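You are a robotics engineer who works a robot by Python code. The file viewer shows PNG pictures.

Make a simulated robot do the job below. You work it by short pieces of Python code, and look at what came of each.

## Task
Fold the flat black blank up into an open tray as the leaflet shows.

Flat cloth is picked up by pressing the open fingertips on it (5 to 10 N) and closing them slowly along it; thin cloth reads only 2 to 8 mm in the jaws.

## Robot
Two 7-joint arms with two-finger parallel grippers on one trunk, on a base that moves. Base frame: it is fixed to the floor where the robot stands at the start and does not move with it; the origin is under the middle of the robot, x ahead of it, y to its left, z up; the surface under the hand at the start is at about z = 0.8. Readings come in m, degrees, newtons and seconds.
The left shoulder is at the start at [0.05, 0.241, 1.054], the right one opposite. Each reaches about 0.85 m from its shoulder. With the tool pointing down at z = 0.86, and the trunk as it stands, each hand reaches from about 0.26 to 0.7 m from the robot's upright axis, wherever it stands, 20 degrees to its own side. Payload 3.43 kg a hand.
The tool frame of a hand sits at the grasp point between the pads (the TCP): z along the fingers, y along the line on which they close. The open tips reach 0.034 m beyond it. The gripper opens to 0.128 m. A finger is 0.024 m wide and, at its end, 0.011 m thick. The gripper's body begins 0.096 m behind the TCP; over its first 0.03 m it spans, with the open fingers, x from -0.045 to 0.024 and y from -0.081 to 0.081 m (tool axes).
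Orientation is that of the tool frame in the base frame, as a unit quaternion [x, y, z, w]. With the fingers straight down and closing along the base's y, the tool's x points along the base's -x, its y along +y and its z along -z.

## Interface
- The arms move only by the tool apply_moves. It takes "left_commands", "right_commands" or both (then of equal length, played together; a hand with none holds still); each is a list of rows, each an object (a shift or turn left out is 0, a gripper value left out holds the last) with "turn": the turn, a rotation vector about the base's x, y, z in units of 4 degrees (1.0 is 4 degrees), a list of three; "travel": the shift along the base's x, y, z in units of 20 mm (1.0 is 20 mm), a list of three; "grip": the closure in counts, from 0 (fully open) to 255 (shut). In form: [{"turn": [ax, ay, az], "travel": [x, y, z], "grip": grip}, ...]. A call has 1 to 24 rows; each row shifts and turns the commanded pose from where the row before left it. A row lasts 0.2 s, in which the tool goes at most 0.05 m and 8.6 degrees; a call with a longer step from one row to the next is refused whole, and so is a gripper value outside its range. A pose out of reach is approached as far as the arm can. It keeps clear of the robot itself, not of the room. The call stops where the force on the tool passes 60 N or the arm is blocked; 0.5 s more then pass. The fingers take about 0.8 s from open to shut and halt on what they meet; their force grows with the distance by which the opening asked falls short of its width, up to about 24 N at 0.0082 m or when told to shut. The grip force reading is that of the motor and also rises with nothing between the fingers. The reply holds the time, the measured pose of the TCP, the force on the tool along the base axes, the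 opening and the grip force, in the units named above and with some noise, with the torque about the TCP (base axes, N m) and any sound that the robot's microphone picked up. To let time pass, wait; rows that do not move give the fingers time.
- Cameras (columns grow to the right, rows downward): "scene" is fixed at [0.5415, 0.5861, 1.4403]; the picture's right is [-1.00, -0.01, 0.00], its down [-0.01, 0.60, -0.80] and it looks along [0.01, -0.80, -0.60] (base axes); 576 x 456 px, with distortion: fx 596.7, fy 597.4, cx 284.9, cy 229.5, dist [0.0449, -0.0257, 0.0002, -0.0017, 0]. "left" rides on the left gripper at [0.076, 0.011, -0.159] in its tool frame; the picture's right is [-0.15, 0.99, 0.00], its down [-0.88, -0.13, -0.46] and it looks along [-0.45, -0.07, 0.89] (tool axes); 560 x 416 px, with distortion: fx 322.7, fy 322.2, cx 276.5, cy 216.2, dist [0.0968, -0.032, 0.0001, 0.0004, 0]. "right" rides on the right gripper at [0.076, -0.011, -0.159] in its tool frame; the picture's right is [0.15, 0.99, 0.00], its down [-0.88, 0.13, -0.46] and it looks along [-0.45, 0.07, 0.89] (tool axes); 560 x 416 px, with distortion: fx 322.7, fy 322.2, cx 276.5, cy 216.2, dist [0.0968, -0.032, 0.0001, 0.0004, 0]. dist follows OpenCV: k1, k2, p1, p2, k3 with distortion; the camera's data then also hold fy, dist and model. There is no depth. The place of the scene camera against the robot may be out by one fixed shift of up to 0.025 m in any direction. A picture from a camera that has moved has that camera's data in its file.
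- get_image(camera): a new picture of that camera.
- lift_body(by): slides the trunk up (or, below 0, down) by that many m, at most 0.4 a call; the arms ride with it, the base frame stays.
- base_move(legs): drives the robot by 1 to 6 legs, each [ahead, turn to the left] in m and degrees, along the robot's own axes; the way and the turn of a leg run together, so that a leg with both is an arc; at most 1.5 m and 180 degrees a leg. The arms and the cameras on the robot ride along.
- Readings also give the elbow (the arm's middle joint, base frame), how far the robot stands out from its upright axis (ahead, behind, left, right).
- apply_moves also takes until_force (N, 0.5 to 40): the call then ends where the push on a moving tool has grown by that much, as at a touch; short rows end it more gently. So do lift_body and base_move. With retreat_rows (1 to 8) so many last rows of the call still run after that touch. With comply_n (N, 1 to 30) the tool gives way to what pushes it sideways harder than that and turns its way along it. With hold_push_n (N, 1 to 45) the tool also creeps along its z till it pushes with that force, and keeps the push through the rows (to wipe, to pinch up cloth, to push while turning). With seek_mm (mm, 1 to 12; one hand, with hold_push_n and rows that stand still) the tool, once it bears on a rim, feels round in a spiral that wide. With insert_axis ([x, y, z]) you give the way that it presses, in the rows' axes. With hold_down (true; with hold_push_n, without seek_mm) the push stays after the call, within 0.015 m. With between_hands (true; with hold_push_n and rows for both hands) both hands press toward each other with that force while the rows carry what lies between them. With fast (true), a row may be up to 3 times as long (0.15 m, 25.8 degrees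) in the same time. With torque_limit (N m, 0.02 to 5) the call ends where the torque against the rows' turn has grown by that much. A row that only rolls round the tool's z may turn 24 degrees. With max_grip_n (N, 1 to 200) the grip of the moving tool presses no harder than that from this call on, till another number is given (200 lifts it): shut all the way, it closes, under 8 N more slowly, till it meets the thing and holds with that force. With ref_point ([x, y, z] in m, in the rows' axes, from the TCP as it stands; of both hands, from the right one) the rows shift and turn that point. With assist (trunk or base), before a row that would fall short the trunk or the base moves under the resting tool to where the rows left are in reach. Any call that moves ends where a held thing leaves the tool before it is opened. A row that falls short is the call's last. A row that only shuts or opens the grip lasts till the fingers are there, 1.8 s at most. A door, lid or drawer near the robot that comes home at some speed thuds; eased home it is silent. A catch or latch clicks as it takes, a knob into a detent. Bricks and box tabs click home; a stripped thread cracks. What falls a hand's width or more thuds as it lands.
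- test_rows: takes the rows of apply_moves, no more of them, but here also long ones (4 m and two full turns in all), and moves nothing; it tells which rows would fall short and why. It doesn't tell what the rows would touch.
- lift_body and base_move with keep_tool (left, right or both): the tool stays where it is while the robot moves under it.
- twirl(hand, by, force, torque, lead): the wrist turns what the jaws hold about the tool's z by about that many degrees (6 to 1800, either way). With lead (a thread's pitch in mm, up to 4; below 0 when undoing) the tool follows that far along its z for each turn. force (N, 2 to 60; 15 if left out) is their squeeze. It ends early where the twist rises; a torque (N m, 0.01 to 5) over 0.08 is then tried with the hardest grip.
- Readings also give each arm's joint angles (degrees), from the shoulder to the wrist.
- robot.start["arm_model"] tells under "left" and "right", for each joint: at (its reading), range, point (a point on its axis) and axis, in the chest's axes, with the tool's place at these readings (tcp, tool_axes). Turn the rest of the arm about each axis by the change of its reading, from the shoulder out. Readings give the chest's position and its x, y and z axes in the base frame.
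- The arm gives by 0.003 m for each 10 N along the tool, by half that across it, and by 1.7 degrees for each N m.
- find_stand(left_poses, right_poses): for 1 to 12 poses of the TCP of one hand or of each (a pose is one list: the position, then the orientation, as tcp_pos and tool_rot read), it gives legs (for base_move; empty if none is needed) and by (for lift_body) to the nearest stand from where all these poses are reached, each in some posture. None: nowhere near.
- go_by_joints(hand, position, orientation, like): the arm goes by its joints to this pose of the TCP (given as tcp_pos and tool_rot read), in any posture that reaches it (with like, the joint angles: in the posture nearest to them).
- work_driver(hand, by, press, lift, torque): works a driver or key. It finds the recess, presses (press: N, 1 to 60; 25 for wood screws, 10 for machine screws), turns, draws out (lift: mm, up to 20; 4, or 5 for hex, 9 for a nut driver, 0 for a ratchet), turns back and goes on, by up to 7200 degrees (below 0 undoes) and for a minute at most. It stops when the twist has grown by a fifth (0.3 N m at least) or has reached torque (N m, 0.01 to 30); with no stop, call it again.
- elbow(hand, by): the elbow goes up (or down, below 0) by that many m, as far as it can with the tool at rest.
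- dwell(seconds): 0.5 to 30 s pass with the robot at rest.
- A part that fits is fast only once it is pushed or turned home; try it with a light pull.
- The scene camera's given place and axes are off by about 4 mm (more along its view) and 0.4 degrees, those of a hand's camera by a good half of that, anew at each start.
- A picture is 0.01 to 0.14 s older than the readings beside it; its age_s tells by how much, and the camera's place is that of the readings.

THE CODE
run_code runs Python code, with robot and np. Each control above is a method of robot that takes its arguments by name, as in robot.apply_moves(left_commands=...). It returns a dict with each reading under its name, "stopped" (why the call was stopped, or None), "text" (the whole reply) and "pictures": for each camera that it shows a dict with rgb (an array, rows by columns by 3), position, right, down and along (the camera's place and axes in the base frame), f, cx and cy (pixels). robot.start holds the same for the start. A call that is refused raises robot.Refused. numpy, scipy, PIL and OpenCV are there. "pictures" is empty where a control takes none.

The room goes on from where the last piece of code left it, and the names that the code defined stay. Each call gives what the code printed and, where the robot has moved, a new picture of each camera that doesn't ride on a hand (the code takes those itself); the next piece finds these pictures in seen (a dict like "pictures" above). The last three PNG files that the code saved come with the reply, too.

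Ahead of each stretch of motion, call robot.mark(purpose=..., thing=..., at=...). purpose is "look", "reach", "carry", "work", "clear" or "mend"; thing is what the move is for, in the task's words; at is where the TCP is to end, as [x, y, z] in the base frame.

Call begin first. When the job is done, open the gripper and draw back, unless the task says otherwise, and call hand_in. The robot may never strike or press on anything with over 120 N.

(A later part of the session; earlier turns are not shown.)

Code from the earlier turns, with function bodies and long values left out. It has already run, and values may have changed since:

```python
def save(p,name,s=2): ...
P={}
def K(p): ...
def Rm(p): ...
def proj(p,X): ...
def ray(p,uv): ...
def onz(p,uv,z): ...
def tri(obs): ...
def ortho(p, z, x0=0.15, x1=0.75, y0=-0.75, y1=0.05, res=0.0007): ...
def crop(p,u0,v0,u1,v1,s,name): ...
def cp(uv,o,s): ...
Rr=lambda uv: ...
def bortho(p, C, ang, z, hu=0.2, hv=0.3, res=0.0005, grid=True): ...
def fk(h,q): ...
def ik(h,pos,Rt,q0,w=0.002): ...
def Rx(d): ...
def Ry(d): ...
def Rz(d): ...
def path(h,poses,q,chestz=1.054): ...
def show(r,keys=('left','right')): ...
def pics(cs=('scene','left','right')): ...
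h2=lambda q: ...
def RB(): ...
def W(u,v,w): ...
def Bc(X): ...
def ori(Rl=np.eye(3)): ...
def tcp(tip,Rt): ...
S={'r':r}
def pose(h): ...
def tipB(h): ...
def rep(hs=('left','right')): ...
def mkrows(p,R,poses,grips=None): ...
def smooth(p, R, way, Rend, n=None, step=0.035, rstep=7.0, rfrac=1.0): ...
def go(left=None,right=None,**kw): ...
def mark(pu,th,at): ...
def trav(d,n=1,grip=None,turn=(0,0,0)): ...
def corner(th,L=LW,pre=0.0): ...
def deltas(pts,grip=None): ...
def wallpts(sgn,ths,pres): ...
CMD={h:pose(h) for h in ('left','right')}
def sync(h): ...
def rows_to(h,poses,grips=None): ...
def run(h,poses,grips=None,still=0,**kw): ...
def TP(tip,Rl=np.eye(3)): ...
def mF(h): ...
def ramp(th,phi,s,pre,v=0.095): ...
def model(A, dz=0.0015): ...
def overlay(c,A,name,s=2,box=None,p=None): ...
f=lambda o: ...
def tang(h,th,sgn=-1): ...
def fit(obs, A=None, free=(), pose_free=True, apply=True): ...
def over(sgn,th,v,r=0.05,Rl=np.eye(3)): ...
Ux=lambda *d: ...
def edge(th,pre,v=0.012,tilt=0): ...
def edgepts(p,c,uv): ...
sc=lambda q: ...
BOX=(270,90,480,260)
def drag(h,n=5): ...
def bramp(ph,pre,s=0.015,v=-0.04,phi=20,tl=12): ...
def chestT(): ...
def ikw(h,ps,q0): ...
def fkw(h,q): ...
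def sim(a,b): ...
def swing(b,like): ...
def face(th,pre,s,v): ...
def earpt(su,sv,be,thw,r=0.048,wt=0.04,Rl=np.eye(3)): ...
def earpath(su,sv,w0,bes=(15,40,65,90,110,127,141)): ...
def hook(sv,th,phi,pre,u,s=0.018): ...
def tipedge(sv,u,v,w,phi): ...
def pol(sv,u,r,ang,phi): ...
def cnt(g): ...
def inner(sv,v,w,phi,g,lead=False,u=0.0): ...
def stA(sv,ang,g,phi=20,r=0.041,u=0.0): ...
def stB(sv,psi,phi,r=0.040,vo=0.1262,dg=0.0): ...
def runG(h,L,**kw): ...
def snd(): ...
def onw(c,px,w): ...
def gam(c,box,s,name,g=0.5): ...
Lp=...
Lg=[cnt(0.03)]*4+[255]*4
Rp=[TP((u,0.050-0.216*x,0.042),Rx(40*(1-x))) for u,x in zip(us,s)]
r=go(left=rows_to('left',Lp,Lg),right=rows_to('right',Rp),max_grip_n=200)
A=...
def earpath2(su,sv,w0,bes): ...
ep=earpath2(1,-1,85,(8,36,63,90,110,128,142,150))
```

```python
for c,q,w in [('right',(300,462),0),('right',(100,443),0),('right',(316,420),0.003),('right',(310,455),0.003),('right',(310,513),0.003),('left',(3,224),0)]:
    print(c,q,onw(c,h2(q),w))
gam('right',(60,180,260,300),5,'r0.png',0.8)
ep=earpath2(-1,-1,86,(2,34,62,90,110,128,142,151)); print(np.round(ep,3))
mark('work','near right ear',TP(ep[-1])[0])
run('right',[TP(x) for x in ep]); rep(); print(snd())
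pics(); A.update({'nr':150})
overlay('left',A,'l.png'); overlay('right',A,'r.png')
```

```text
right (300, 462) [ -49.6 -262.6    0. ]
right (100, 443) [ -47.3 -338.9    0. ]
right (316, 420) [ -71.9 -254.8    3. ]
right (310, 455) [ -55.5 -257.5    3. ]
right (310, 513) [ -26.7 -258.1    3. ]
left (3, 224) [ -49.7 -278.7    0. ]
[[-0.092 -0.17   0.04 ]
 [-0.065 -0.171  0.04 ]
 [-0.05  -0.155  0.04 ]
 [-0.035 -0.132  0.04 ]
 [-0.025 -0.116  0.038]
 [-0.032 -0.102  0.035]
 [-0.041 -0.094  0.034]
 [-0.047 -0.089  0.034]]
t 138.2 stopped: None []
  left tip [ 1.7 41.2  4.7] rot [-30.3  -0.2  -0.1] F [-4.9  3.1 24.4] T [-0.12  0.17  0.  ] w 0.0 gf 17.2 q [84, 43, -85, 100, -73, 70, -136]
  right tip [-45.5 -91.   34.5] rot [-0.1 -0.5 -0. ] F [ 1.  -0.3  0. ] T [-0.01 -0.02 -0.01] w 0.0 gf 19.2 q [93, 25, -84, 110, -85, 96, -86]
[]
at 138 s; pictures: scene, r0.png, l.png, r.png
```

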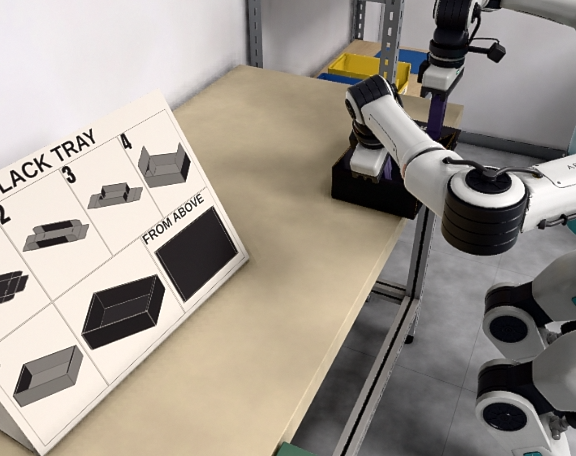

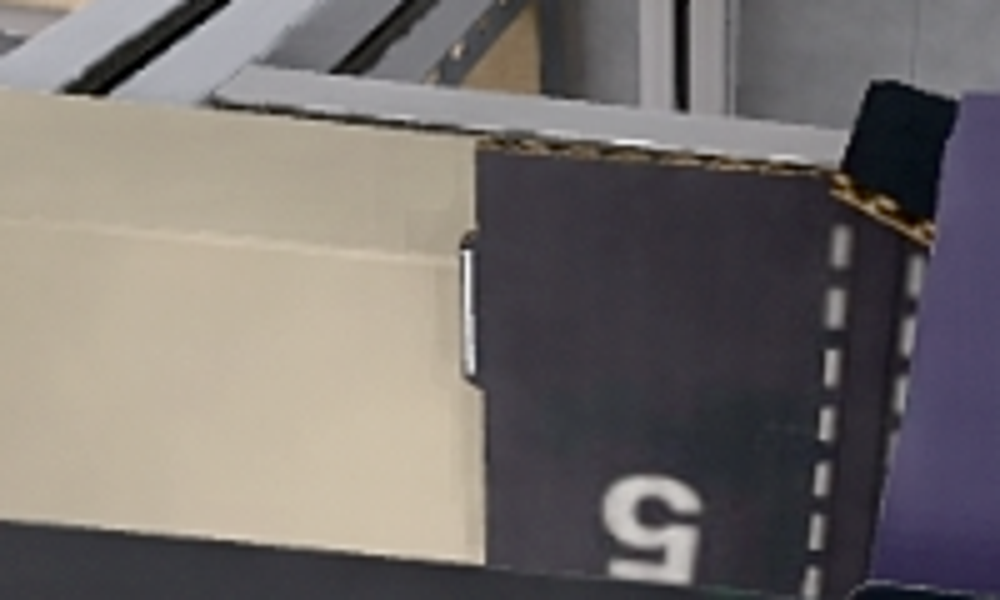

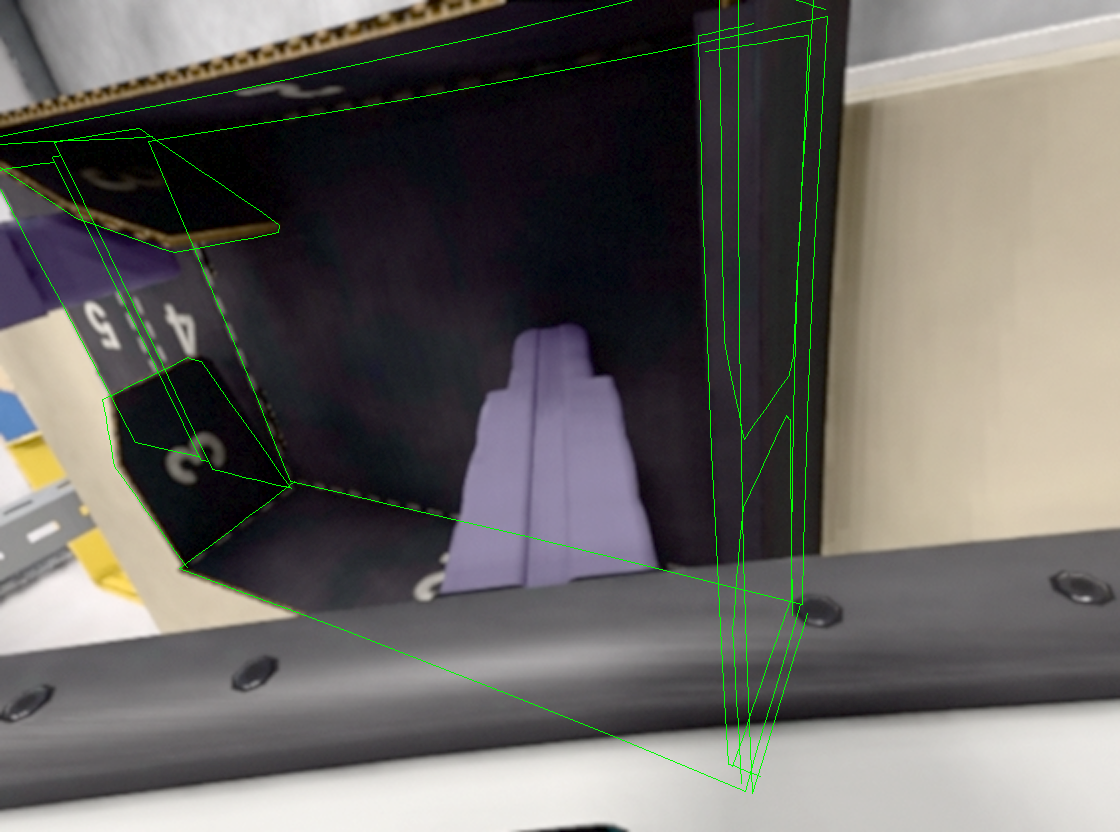

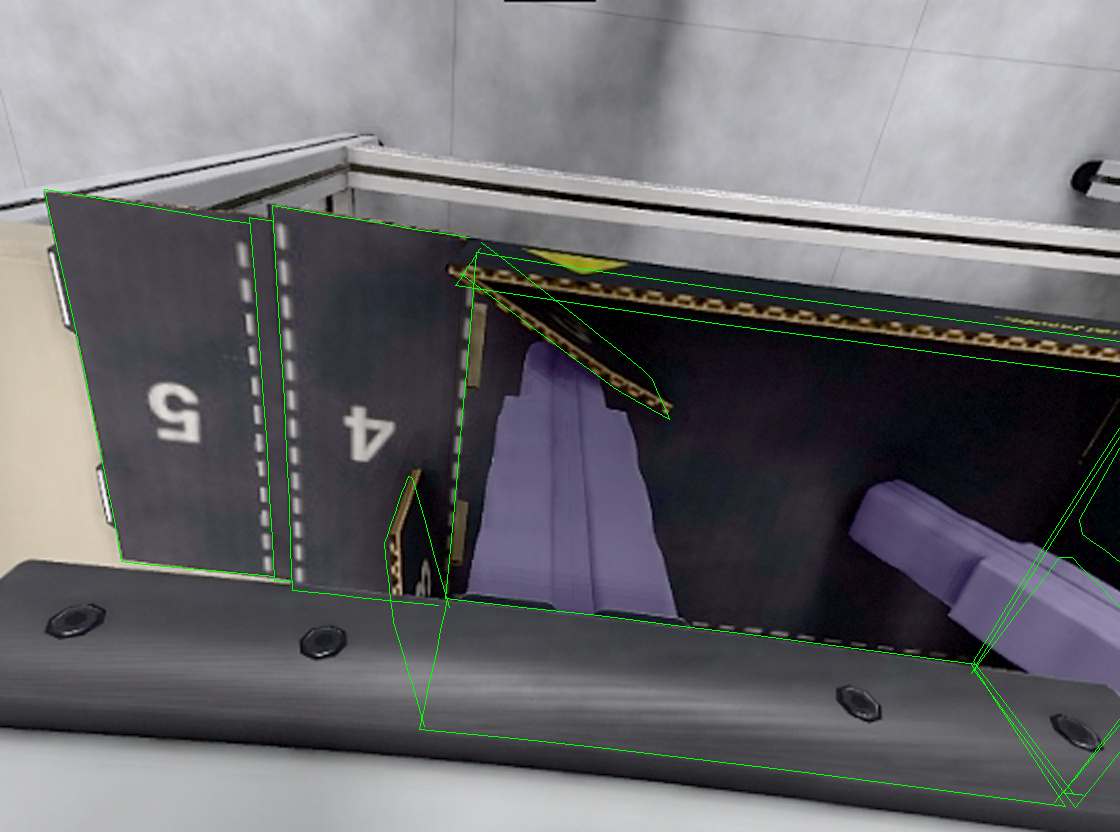

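```python
uh=-0.068
def tipof(ps): return Bc(ps[0]+0.034*ps[1][:,2])
Hp=[TP((-0.043,-0.097,0.056)),TP((-0.042,-0.115,0.079)),TP((-0.048,-0.152,0.080),Rx(7)),TP((-0.055,-0.188,0.068),Rx(14)),TP((-0.061,-0.222,0.050),Rx(21)),TP((-0.066,-0.254,0.030),Rx(28)),hook(-1,0,35,-0.009,uh,s=-0.012),hook(-1,0,35,-0.007,uh,s=0.018)]
print(np.round([tipof(p) for p in Hp],3))
print(robot.test_rows(right_commands=rows_to('right',Hp))['text'])
mark('reach','right end panel, under its overhanging corner',Hp[-1][0])
run('right',Hp); rep(); print(snd())
pics(); A.update({'nr':75,'n':85.5})
overlay('left',A,'l.png'); overlay('right',A,'r.png'); crop(P['scene'],*BOX,5,'s.png')
```

```text
[[-0.043 -0.097  0.056]
 [-0.042 -0.115  0.079]
 [-0.048 -0.152  0.08 ]
 [-0.055 -0.188  0.068]
 [-0.061 -0.222  0.05 ]
 [-0.066 -0.254  0.03 ]
 [-0.068 -0.28   0.003]
 [-0.068 -0.261 -0.021]]
every row is in reach
t 140.3 stopped: None []
  left tip [ 1.7 41.2  4.7] rot [-30.3  -0.2  -0.1] F [-3.7  3.5 24.3] T [-0.08  0.15 -0.03] w 0.0 gf 16.9 q [84, 43, -85, 100, -73, 70, -136]
  right tip [ -65.8 -263.   -20.5] rot [35.3 -0.4  0. ] F [ 0.4 -0.4  0. ] T [-0.01 -0.    0.02] w 0.0 gf 18.1 q [66, 90, -77, 128, -70, 57, -143]
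[]
at 140 s; pictures: scene, l.png, r.png, s.png
```

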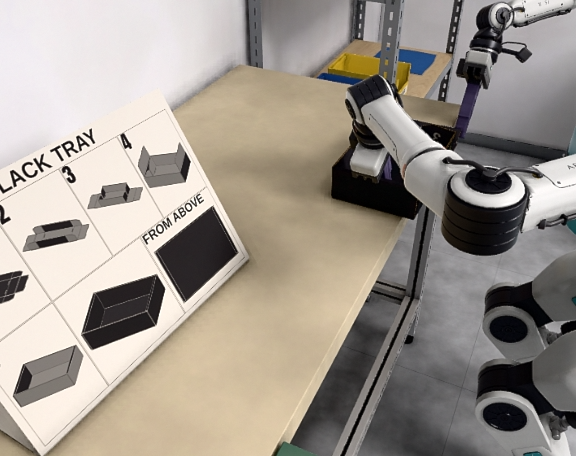

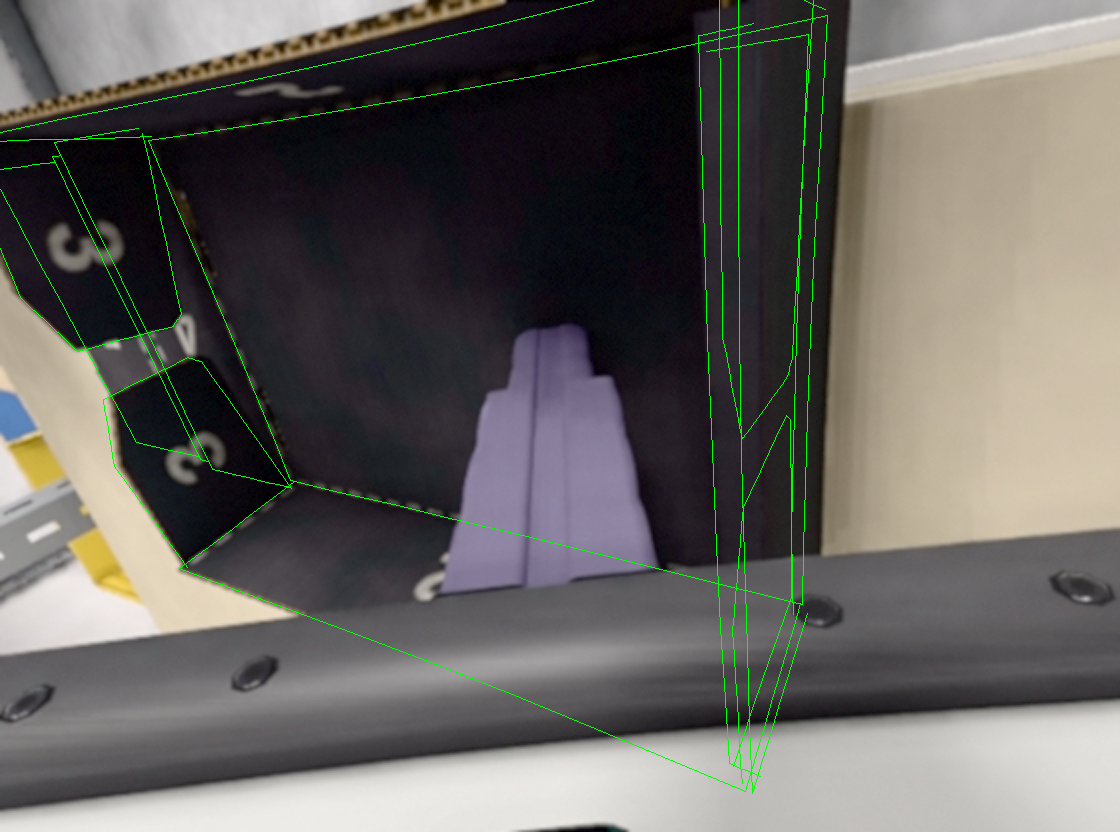

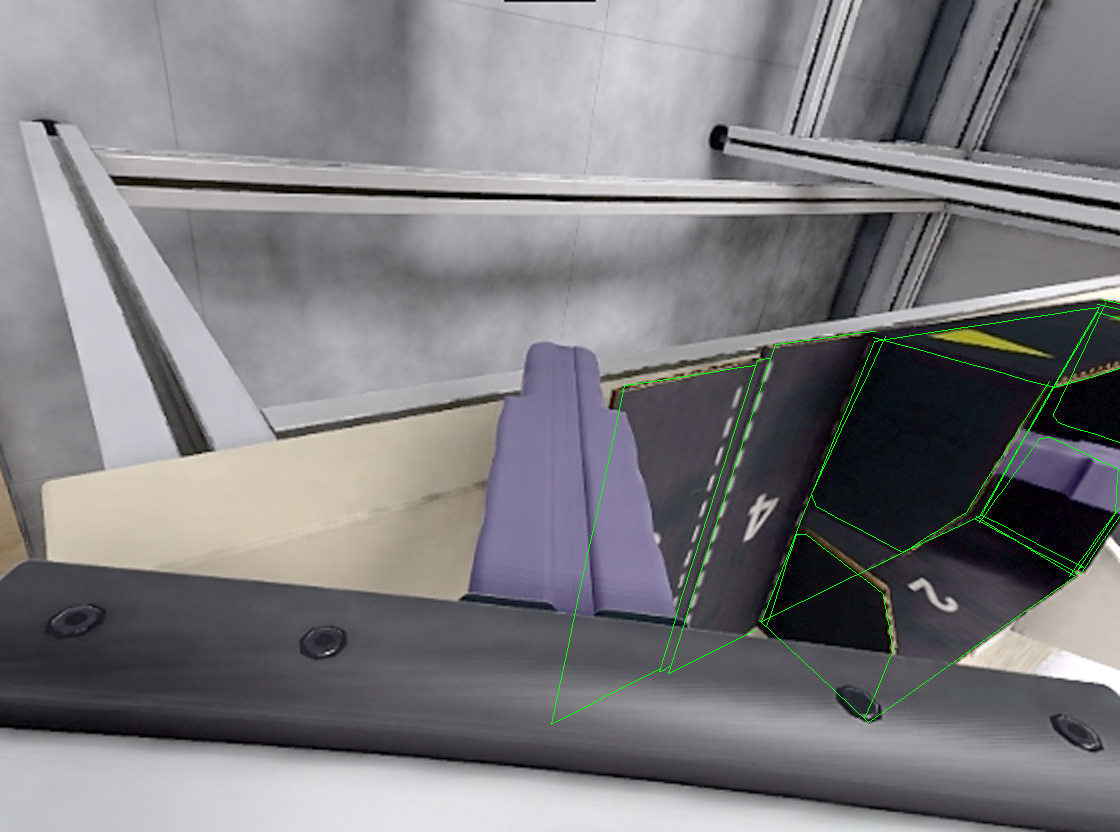

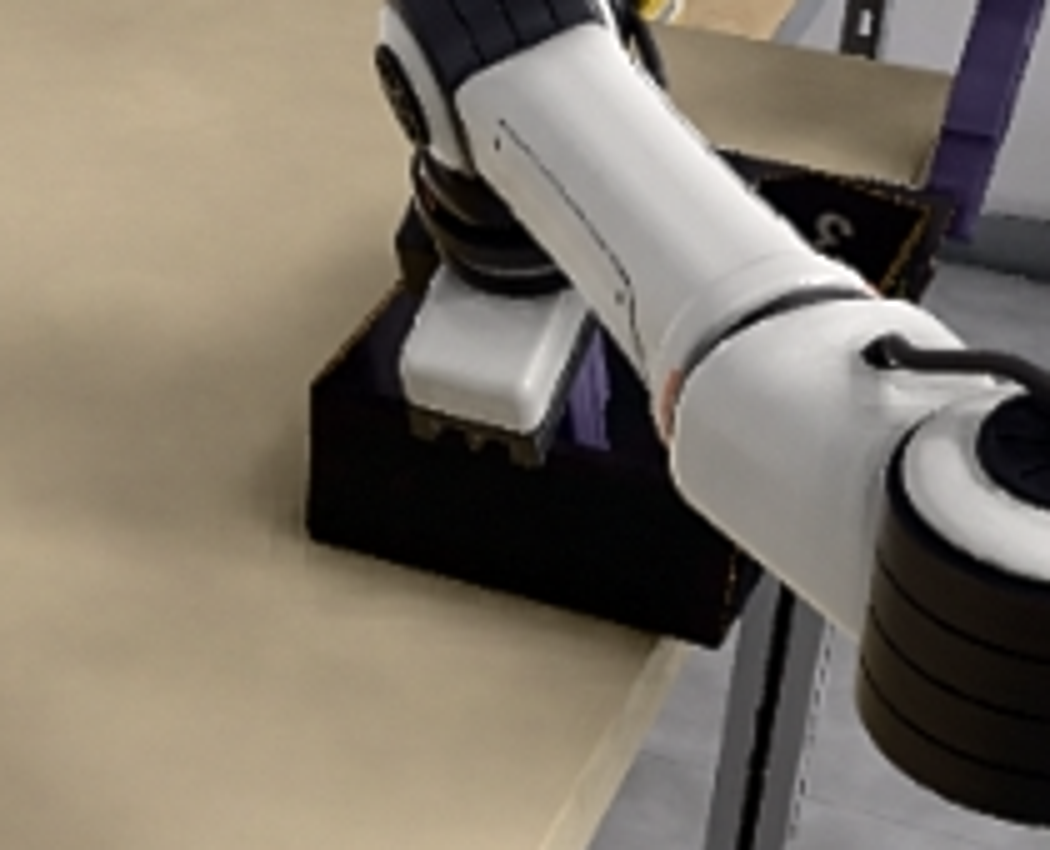

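```python
Hp=[hook(-1,0,35,0.001,uh),hook(-1,3,35,0.003,uh),hook(-1,11,35,0.003,uh),hook(-1,22,35,0.003,uh),hook(-1,35,34,0.003,uh)]
mark('work','right end wall',Hp[-1][0])
run('right',Hp); rep(); print(snd())
pics(); A.update({'r4':25,'rs':10,'r5':10})
overlay('left',A,'l.png'); overlay('right',A,'r.png'); crop(P['scene'],*BOX,5,'s.png')
```

```text
t 141.7 stopped: None []
  left tip [ 1.8 41.1  4.7] rot [-30.3  -0.2  -0.1] F [-3.8  3.7 23.9] T [-0.08  0.13 -0.02] w 0.0 gf 16.7 q [84, 43, -85, 100, -73, 70, -136]
  right tip [ -67.1 -231.8   54.3] rot [33.8 -0.6 -0.2] F [ 0.5 -2.6  0.5] T [-0.04  0.   -0.01] w 0.0 gf 18.4 q [74, 85, -67, 132, -68, 68, -127]
[]
at 142 s; pictures: scene, l.png, r.png, s.png
```

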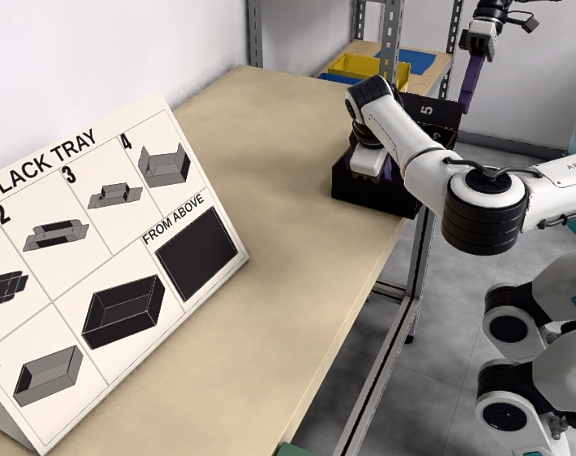

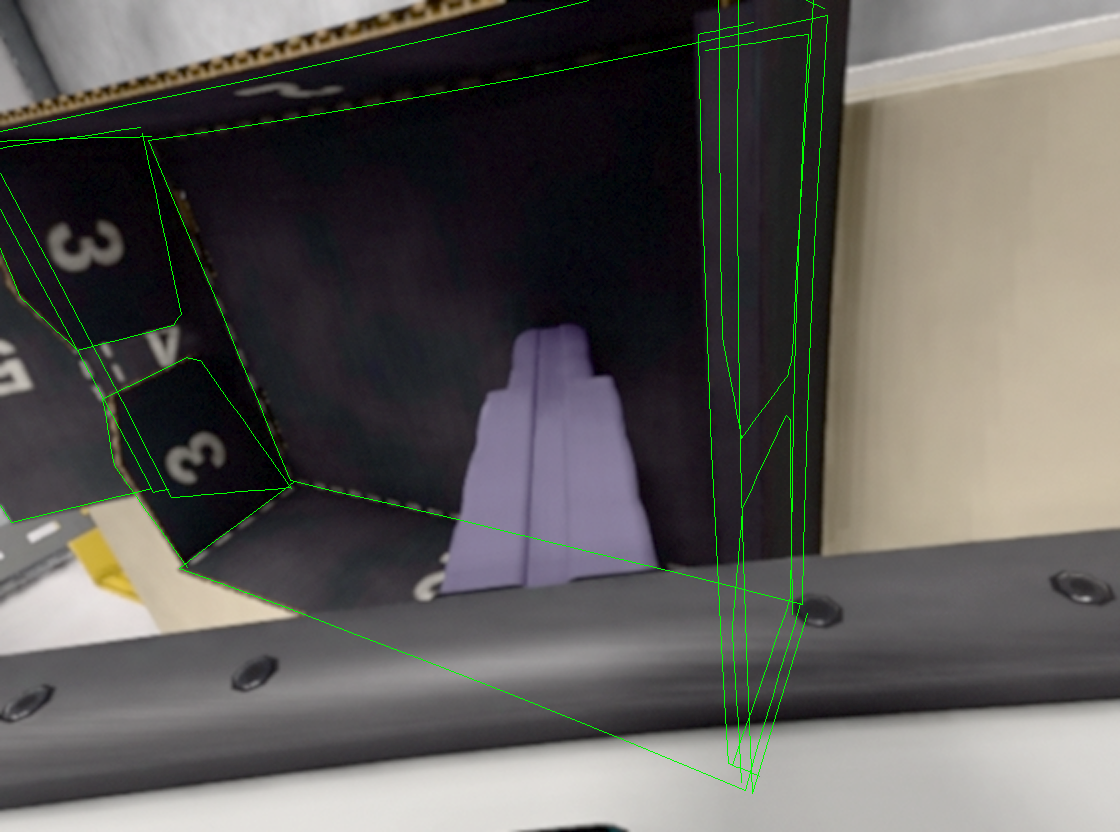

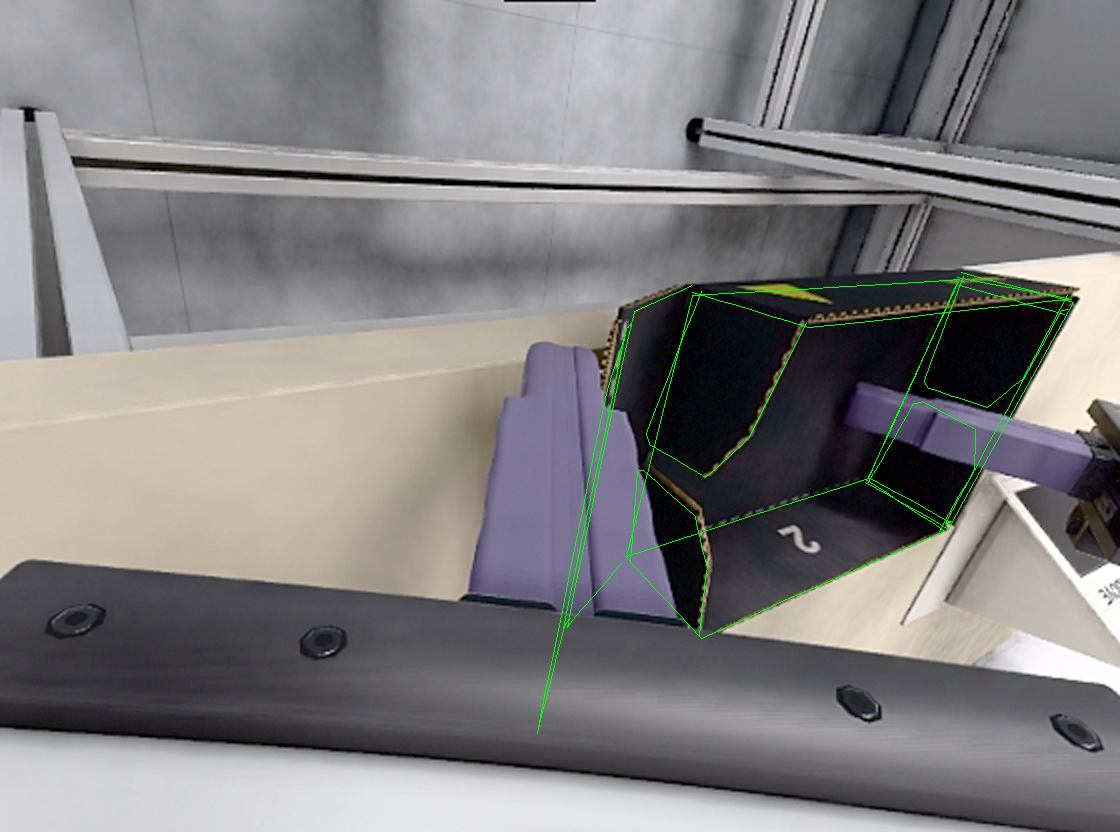

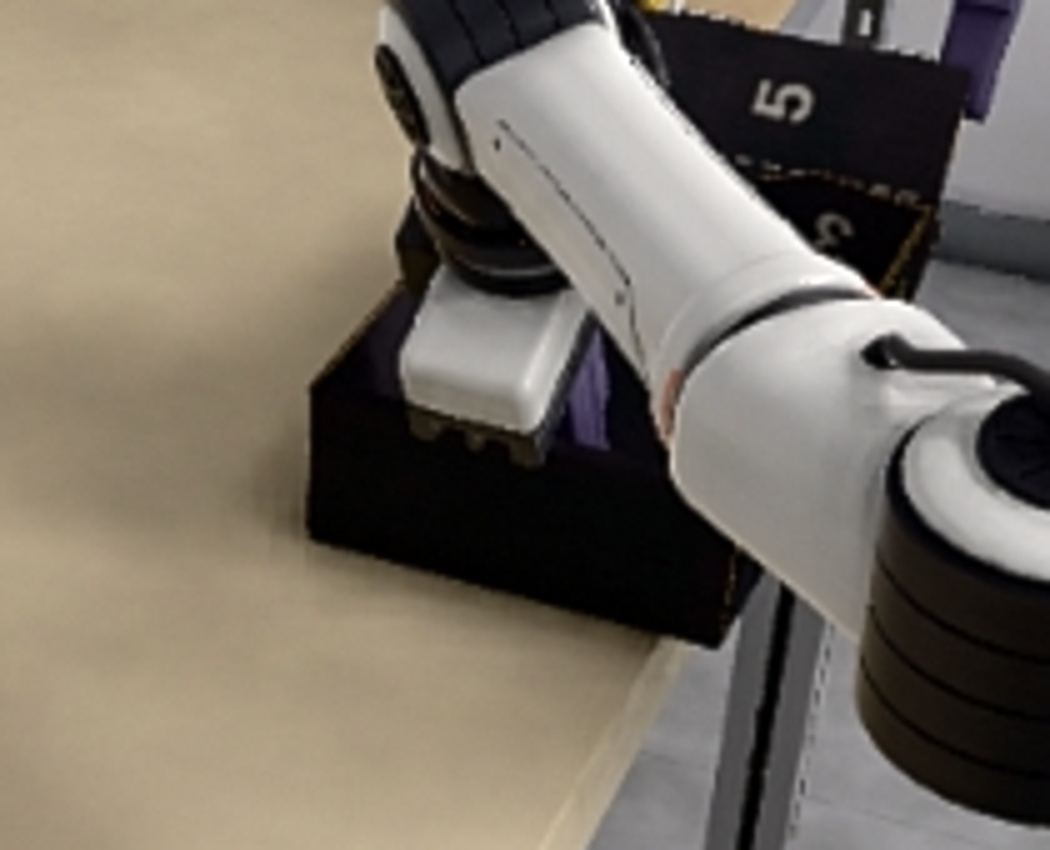

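```python
L=[(pol(-1,*a),255) for a in [(-0.068,0.113,44,31),(-0.065,0.111,56,29),(-0.051,0.108,69,26),(-0.028,0.105,82,23),(-0.008,0.103,94,20)]]+[stA(-1,108,.010),stA(-1,121,.022),stA(-1,134,.034),stA(-1,147,.046)]
print(np.round([tipof(x[0]) for x in L],3))
mark('work','right end wall and its inner wall',L[-1][0][0])
runG('right',L); rep(); print(snd())
pics(); A.update({'r4':85,'rs':30,'r5':30,'nr':88,'fr':88})
overlay('left',A,'l.png'); save(P['right'],'r.png'); crop(P['scene'],*BOX,5,'s.png')
```

```text
[[-0.068 -0.214  0.075]
 [-0.065 -0.195  0.088]
 [-0.051 -0.172  0.098]
 [-0.028 -0.148  0.101]
 [-0.008 -0.126  0.101]
 [-0.    -0.124  0.1  ]
 [ 0.    -0.121  0.094]
 [ 0.    -0.119  0.086]
 [-0.    -0.119  0.077]]
t 143.9 stopped: None []
  left tip [ 1.9 41.2  4.5] rot [-30.3  -0.3  -0.2] F [-4.6  3.2 25.5] T [-0.14  0.17 -0.05] w 0.0 gf 17.4 q [85, 43, -85, 99, -73, 70, -136]
  right tip [   3.3 -118.1   81.7] rot [20.4 -0.5  0.1] F [0.1 1.2 4.8] T [0.19 0.   0.04] w 0.047 gf 1.6 q [91, 45, -75, 112, -79, 84, -104]
[]
at 144 s; pictures: scene, l.png, r.png, s.png
```

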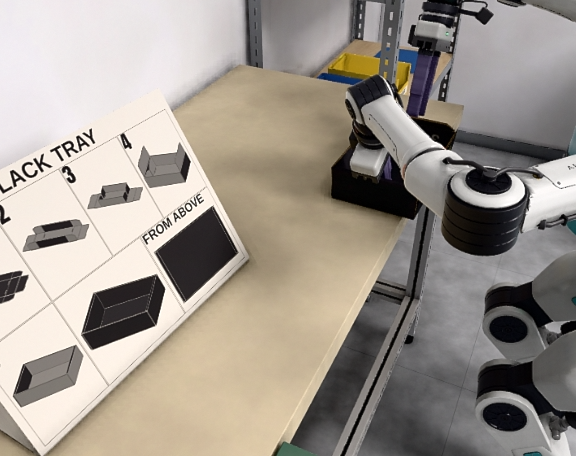

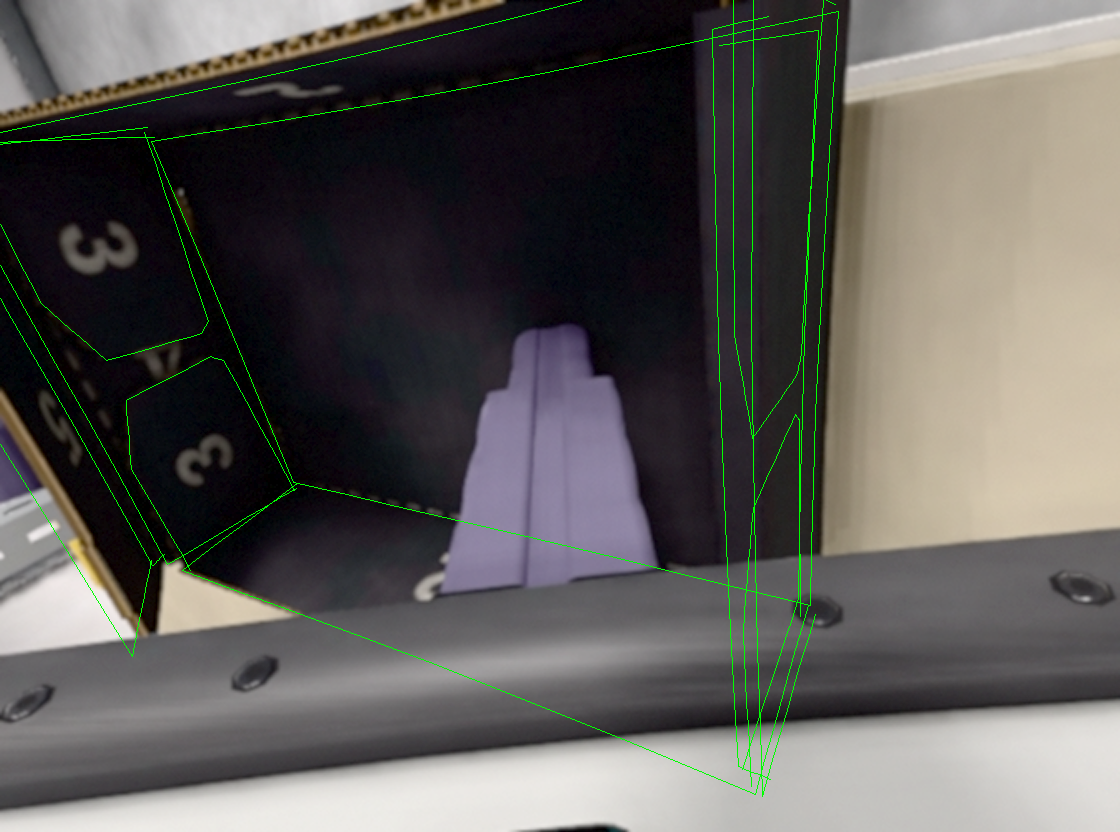

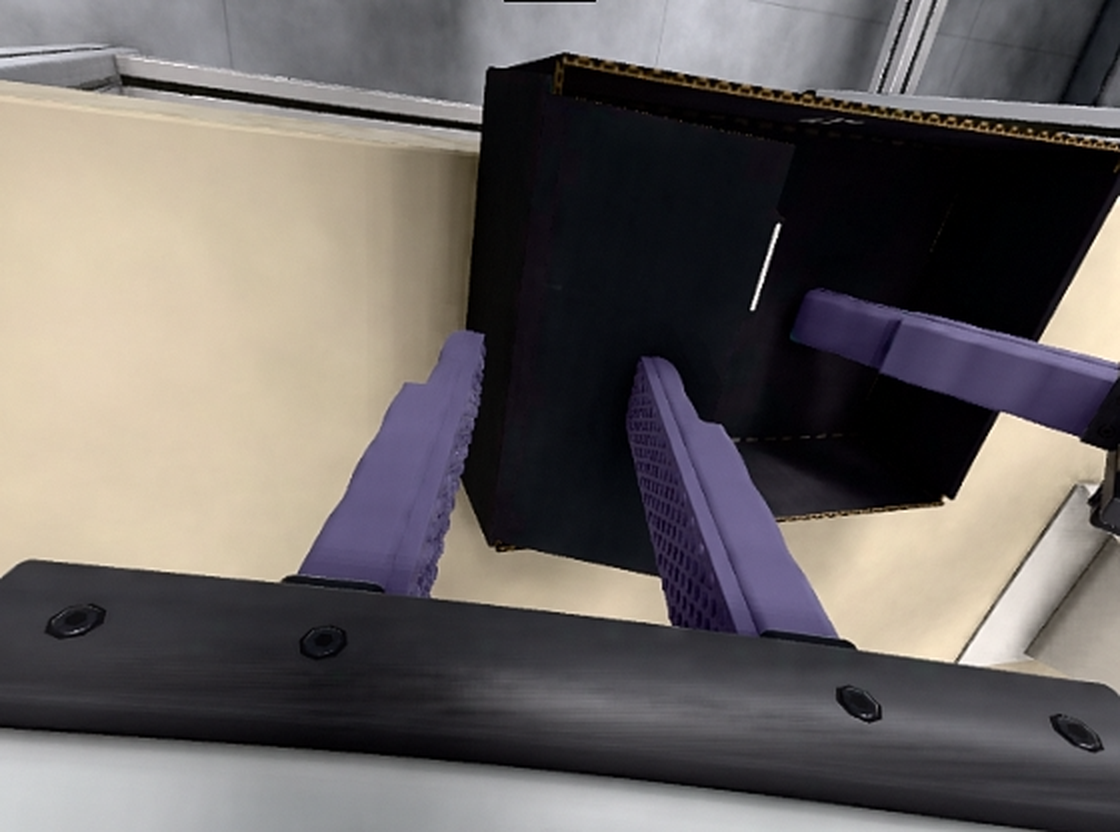

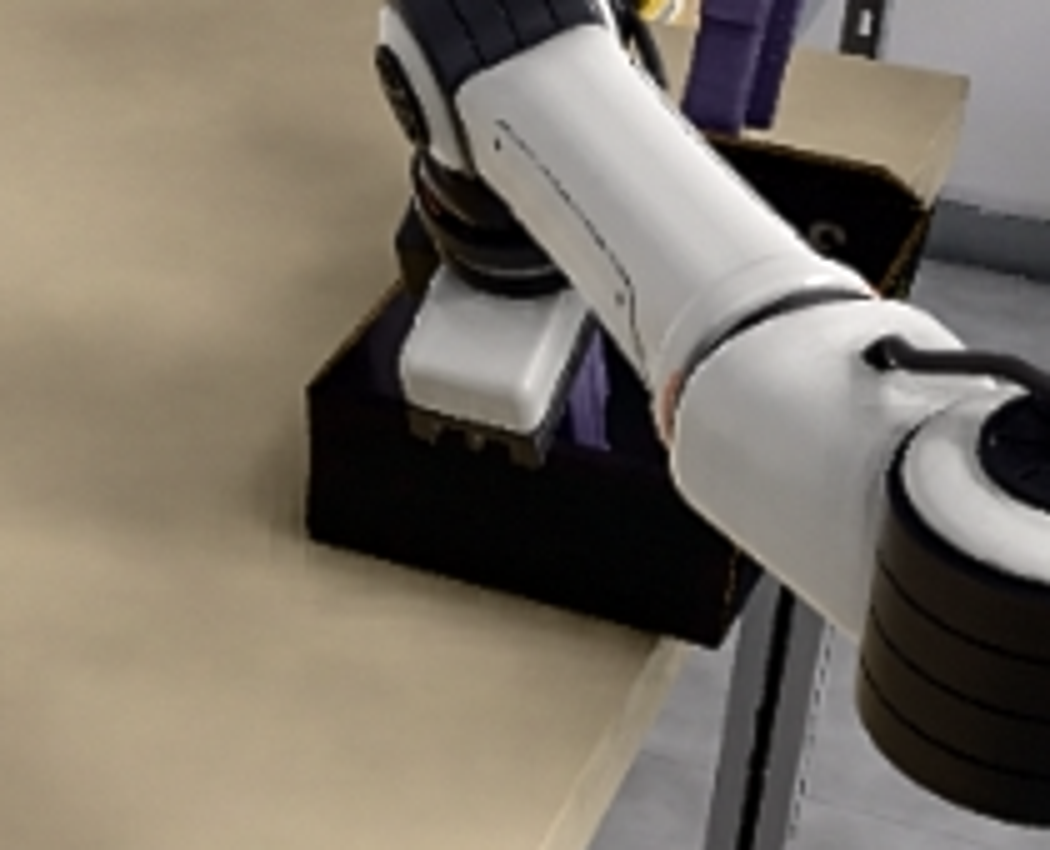

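```python
L=[stA(-1,159,.053),stB(-1,85,20,.030),stB(-1,73,18,.032),stB(-1,60,15,.035)]
print(np.round([tipof(x[0]) for x in L],3),[round(0.128*(1-x[1]/255),3) for x in L])
mark('work','inner wall of the right end',L[-1][0][0])
runG('right',L); rep(); print(snd())
pics()
gam('left',(0,40,200,330),3.5,'l.png',0.55); gam('right',(180,0,460,320),3.2,'r.png',0.6); crop(P['scene'],*BOX,5,'s.png')
```

```text
[[ 0.    -0.118  0.068]
 [-0.    -0.106  0.056]
 [ 0.    -0.106  0.05 ]
 [ 0.    -0.106  0.043]] [0.053, 0.042, 0.043, 0.042]
t 145.3 stopped: None []
  left tip [ 2.  41.1  4.4] rot [-30.3  -0.3  -0.2] F [-5.1  3.7 26.1] T [-0.13  0.17 -0.01] w 0.0 gf 17.3 q [85, 43, -85, 99, -72, 70, -136]
  right tip [   2.1 -106.1   47.1] rot [15.  -0.5 -0.2] F [1.2 0.5 2.9] T [ 0.09 -0.03 -0.04] w 0.0464 gf 0.6 q [90, 40, -79, 110, -84, 85, -100]
[]
at 145 s; pictures: scene, l.png, r.png, s.png
```

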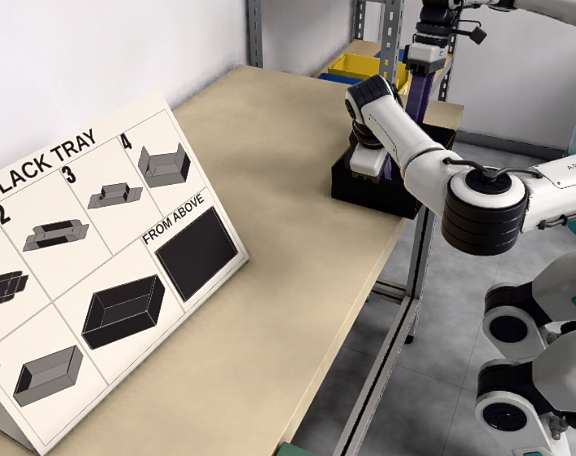

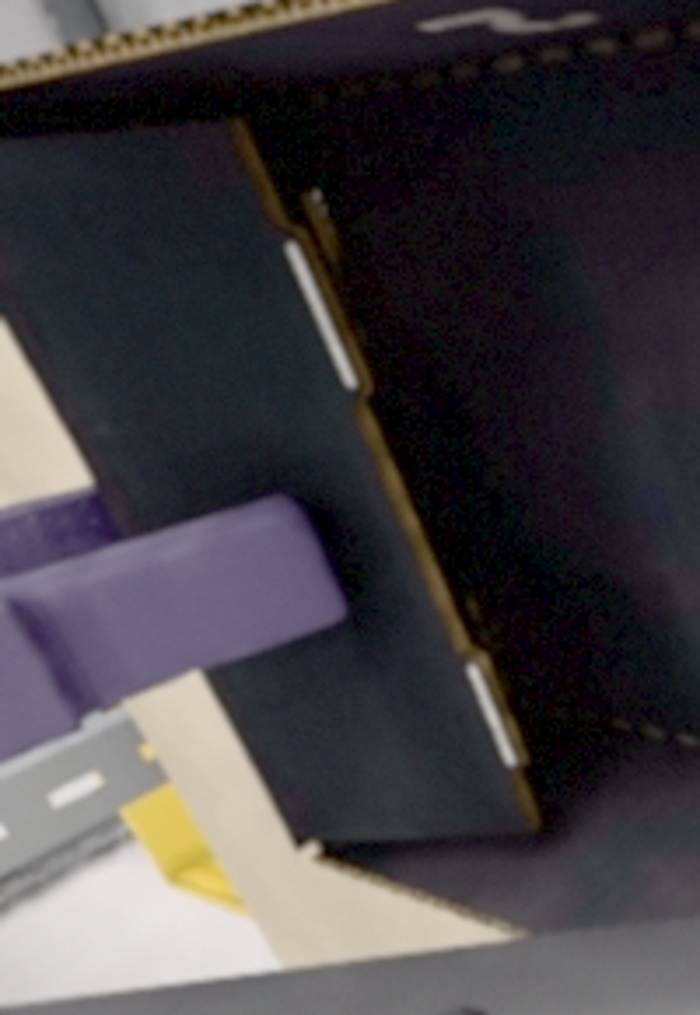

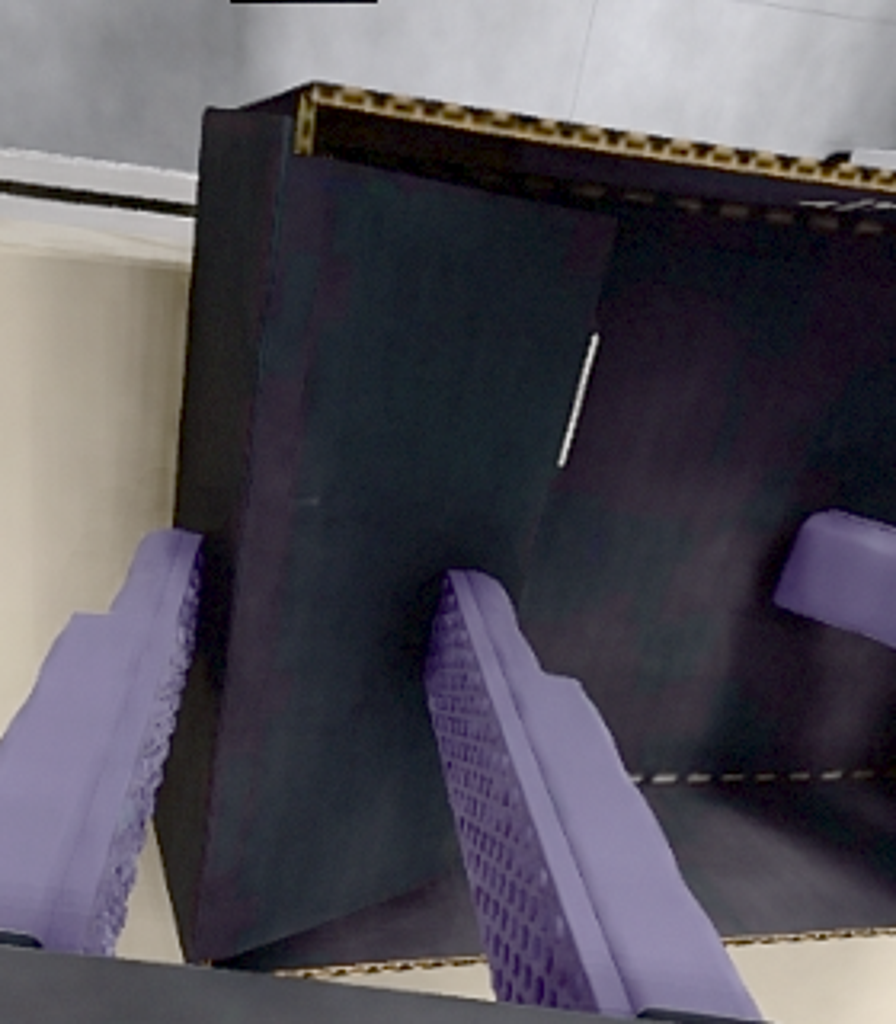

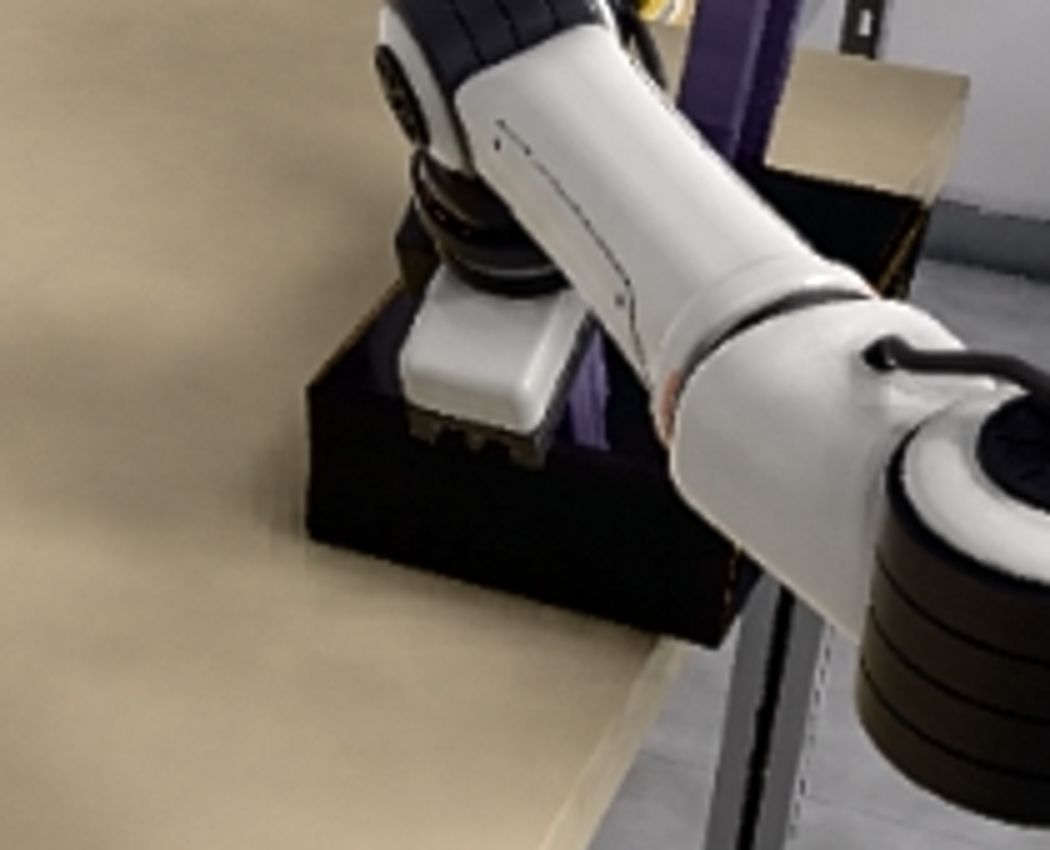

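```python
L=[stB(-1,49,11,.041),stB(-1,38,7,.048),stB(-1,29,3,.055),stB(-1,23,0,.0605)]
print(np.round([tipof(x[0]) for x in L],3),[round(0.128*(1-x[1]/255),3) for x in L])
mark('work','inner wall of the right end',L[-1][0][0])
runG('right',L); rep(); print(snd())
pics()
gam('left',(0,40,200,330),3.5,'l.png',0.55); gam('right',(180,0,460,320),3.2,'r.png',0.6)
```

```text
[[-0.    -0.105  0.035]
 [ 0.    -0.106  0.025]
 [ 0.    -0.107  0.016]
 [-0.    -0.109  0.01 ]] [0.043, 0.041, 0.038, 0.035]
t 147.6 stopped: None []
  left tip [ 2.1 41.1  4.4] rot [-30.3  -0.3  -0.2] F [-4.4  3.9 25.9] T [-0.1   0.17 -0.04] w 0.0 gf 17.4 q [85, 43, -85, 99, -72, 70, -136]
  right tip [   2.3 -110.7   11.9] rot [-0.1 -0.6  0.2] F [ 1.3 -0.5  0.3] T [0.01 0.   0.03] w 0.0351 gf 3.0 q [92, 28, -86, 104, -88, 94, -96]
[]
at 148 s; pictures: scene, l.png, r.png
```

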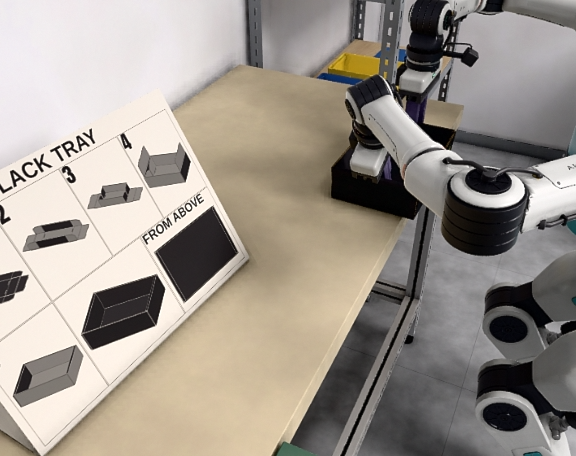

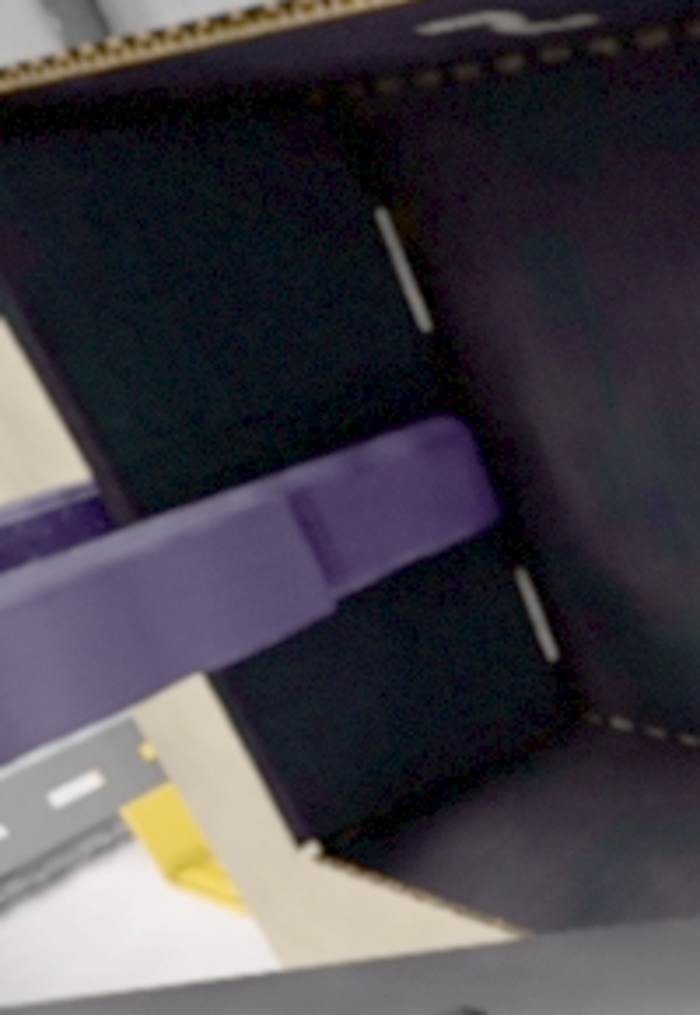

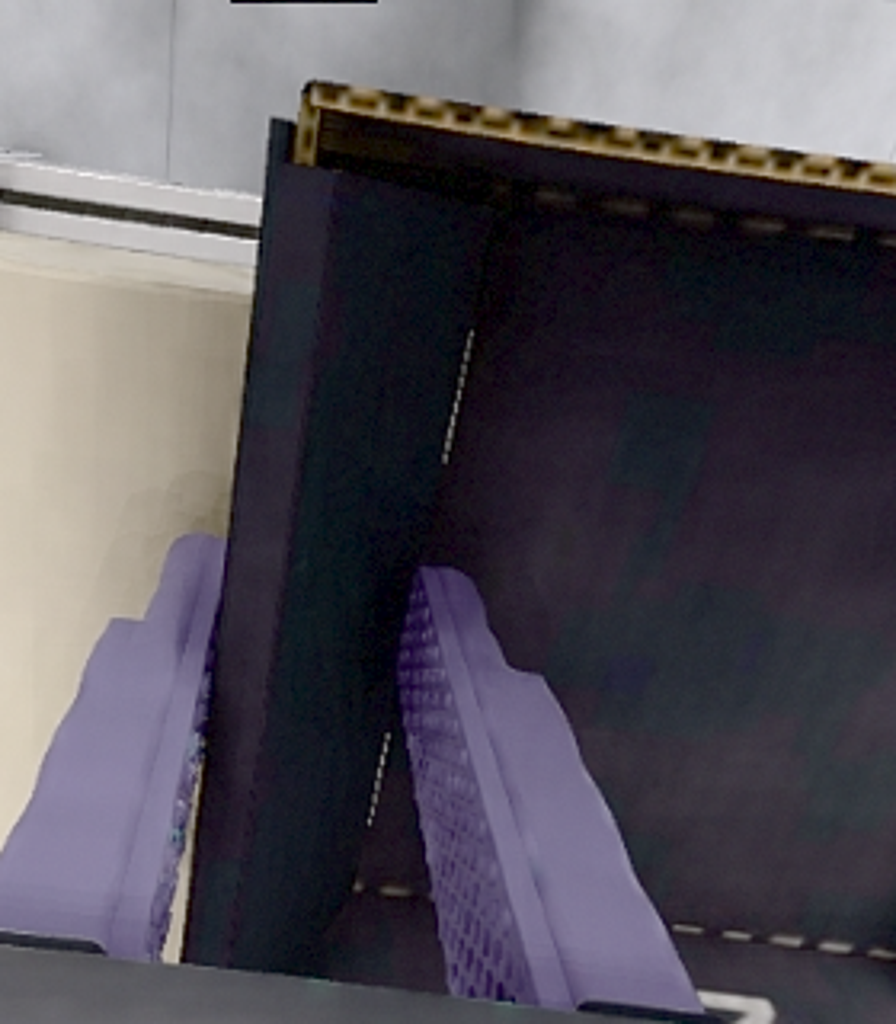

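```python
L=[(TP((0,-0.1095,0.0085)),cnt(0.025)),(TP((0,-0.112,0.008)),cnt(0.015)),(TP((0,-0.1155,0.008)),255),(TP((0,-0.1185,0.0085)),255),(TP((0,-0.1205,0.0085)),255)]
mark('work','inner wall of the right end, out against the ears',L[-1][0][0])
runG('right',L,still=2); rep(); print(snd())
pics()
gam('left',(0,40,200,330),3.5,'l.png',0.55); gam('right',(180,0,460,320),3.2,'r.png',0.6)
```

```text
t 149.6 stopped: None []
  left tip [ 2.1 41.1  4.5] rot [-30.3  -0.3  -0.2] F [-4.7  3.4 26.5] T [-0.08  0.13 -0.01] w 0.0 gf 17.2 q [84, 43, -85, 99, -73, 70, -136]
  right tip [   1.2 -119.5   14. ] rot [ 0.5 -0.7  0.3] F [ 0.5 -0.2  5.8] T [0.27 0.11 0.07] w 0.0146 gf 17.7 q [91, 31, -86, 105, -88, 94, -97]
[]
at 150 s; pictures: scene, l.png, r.png
```

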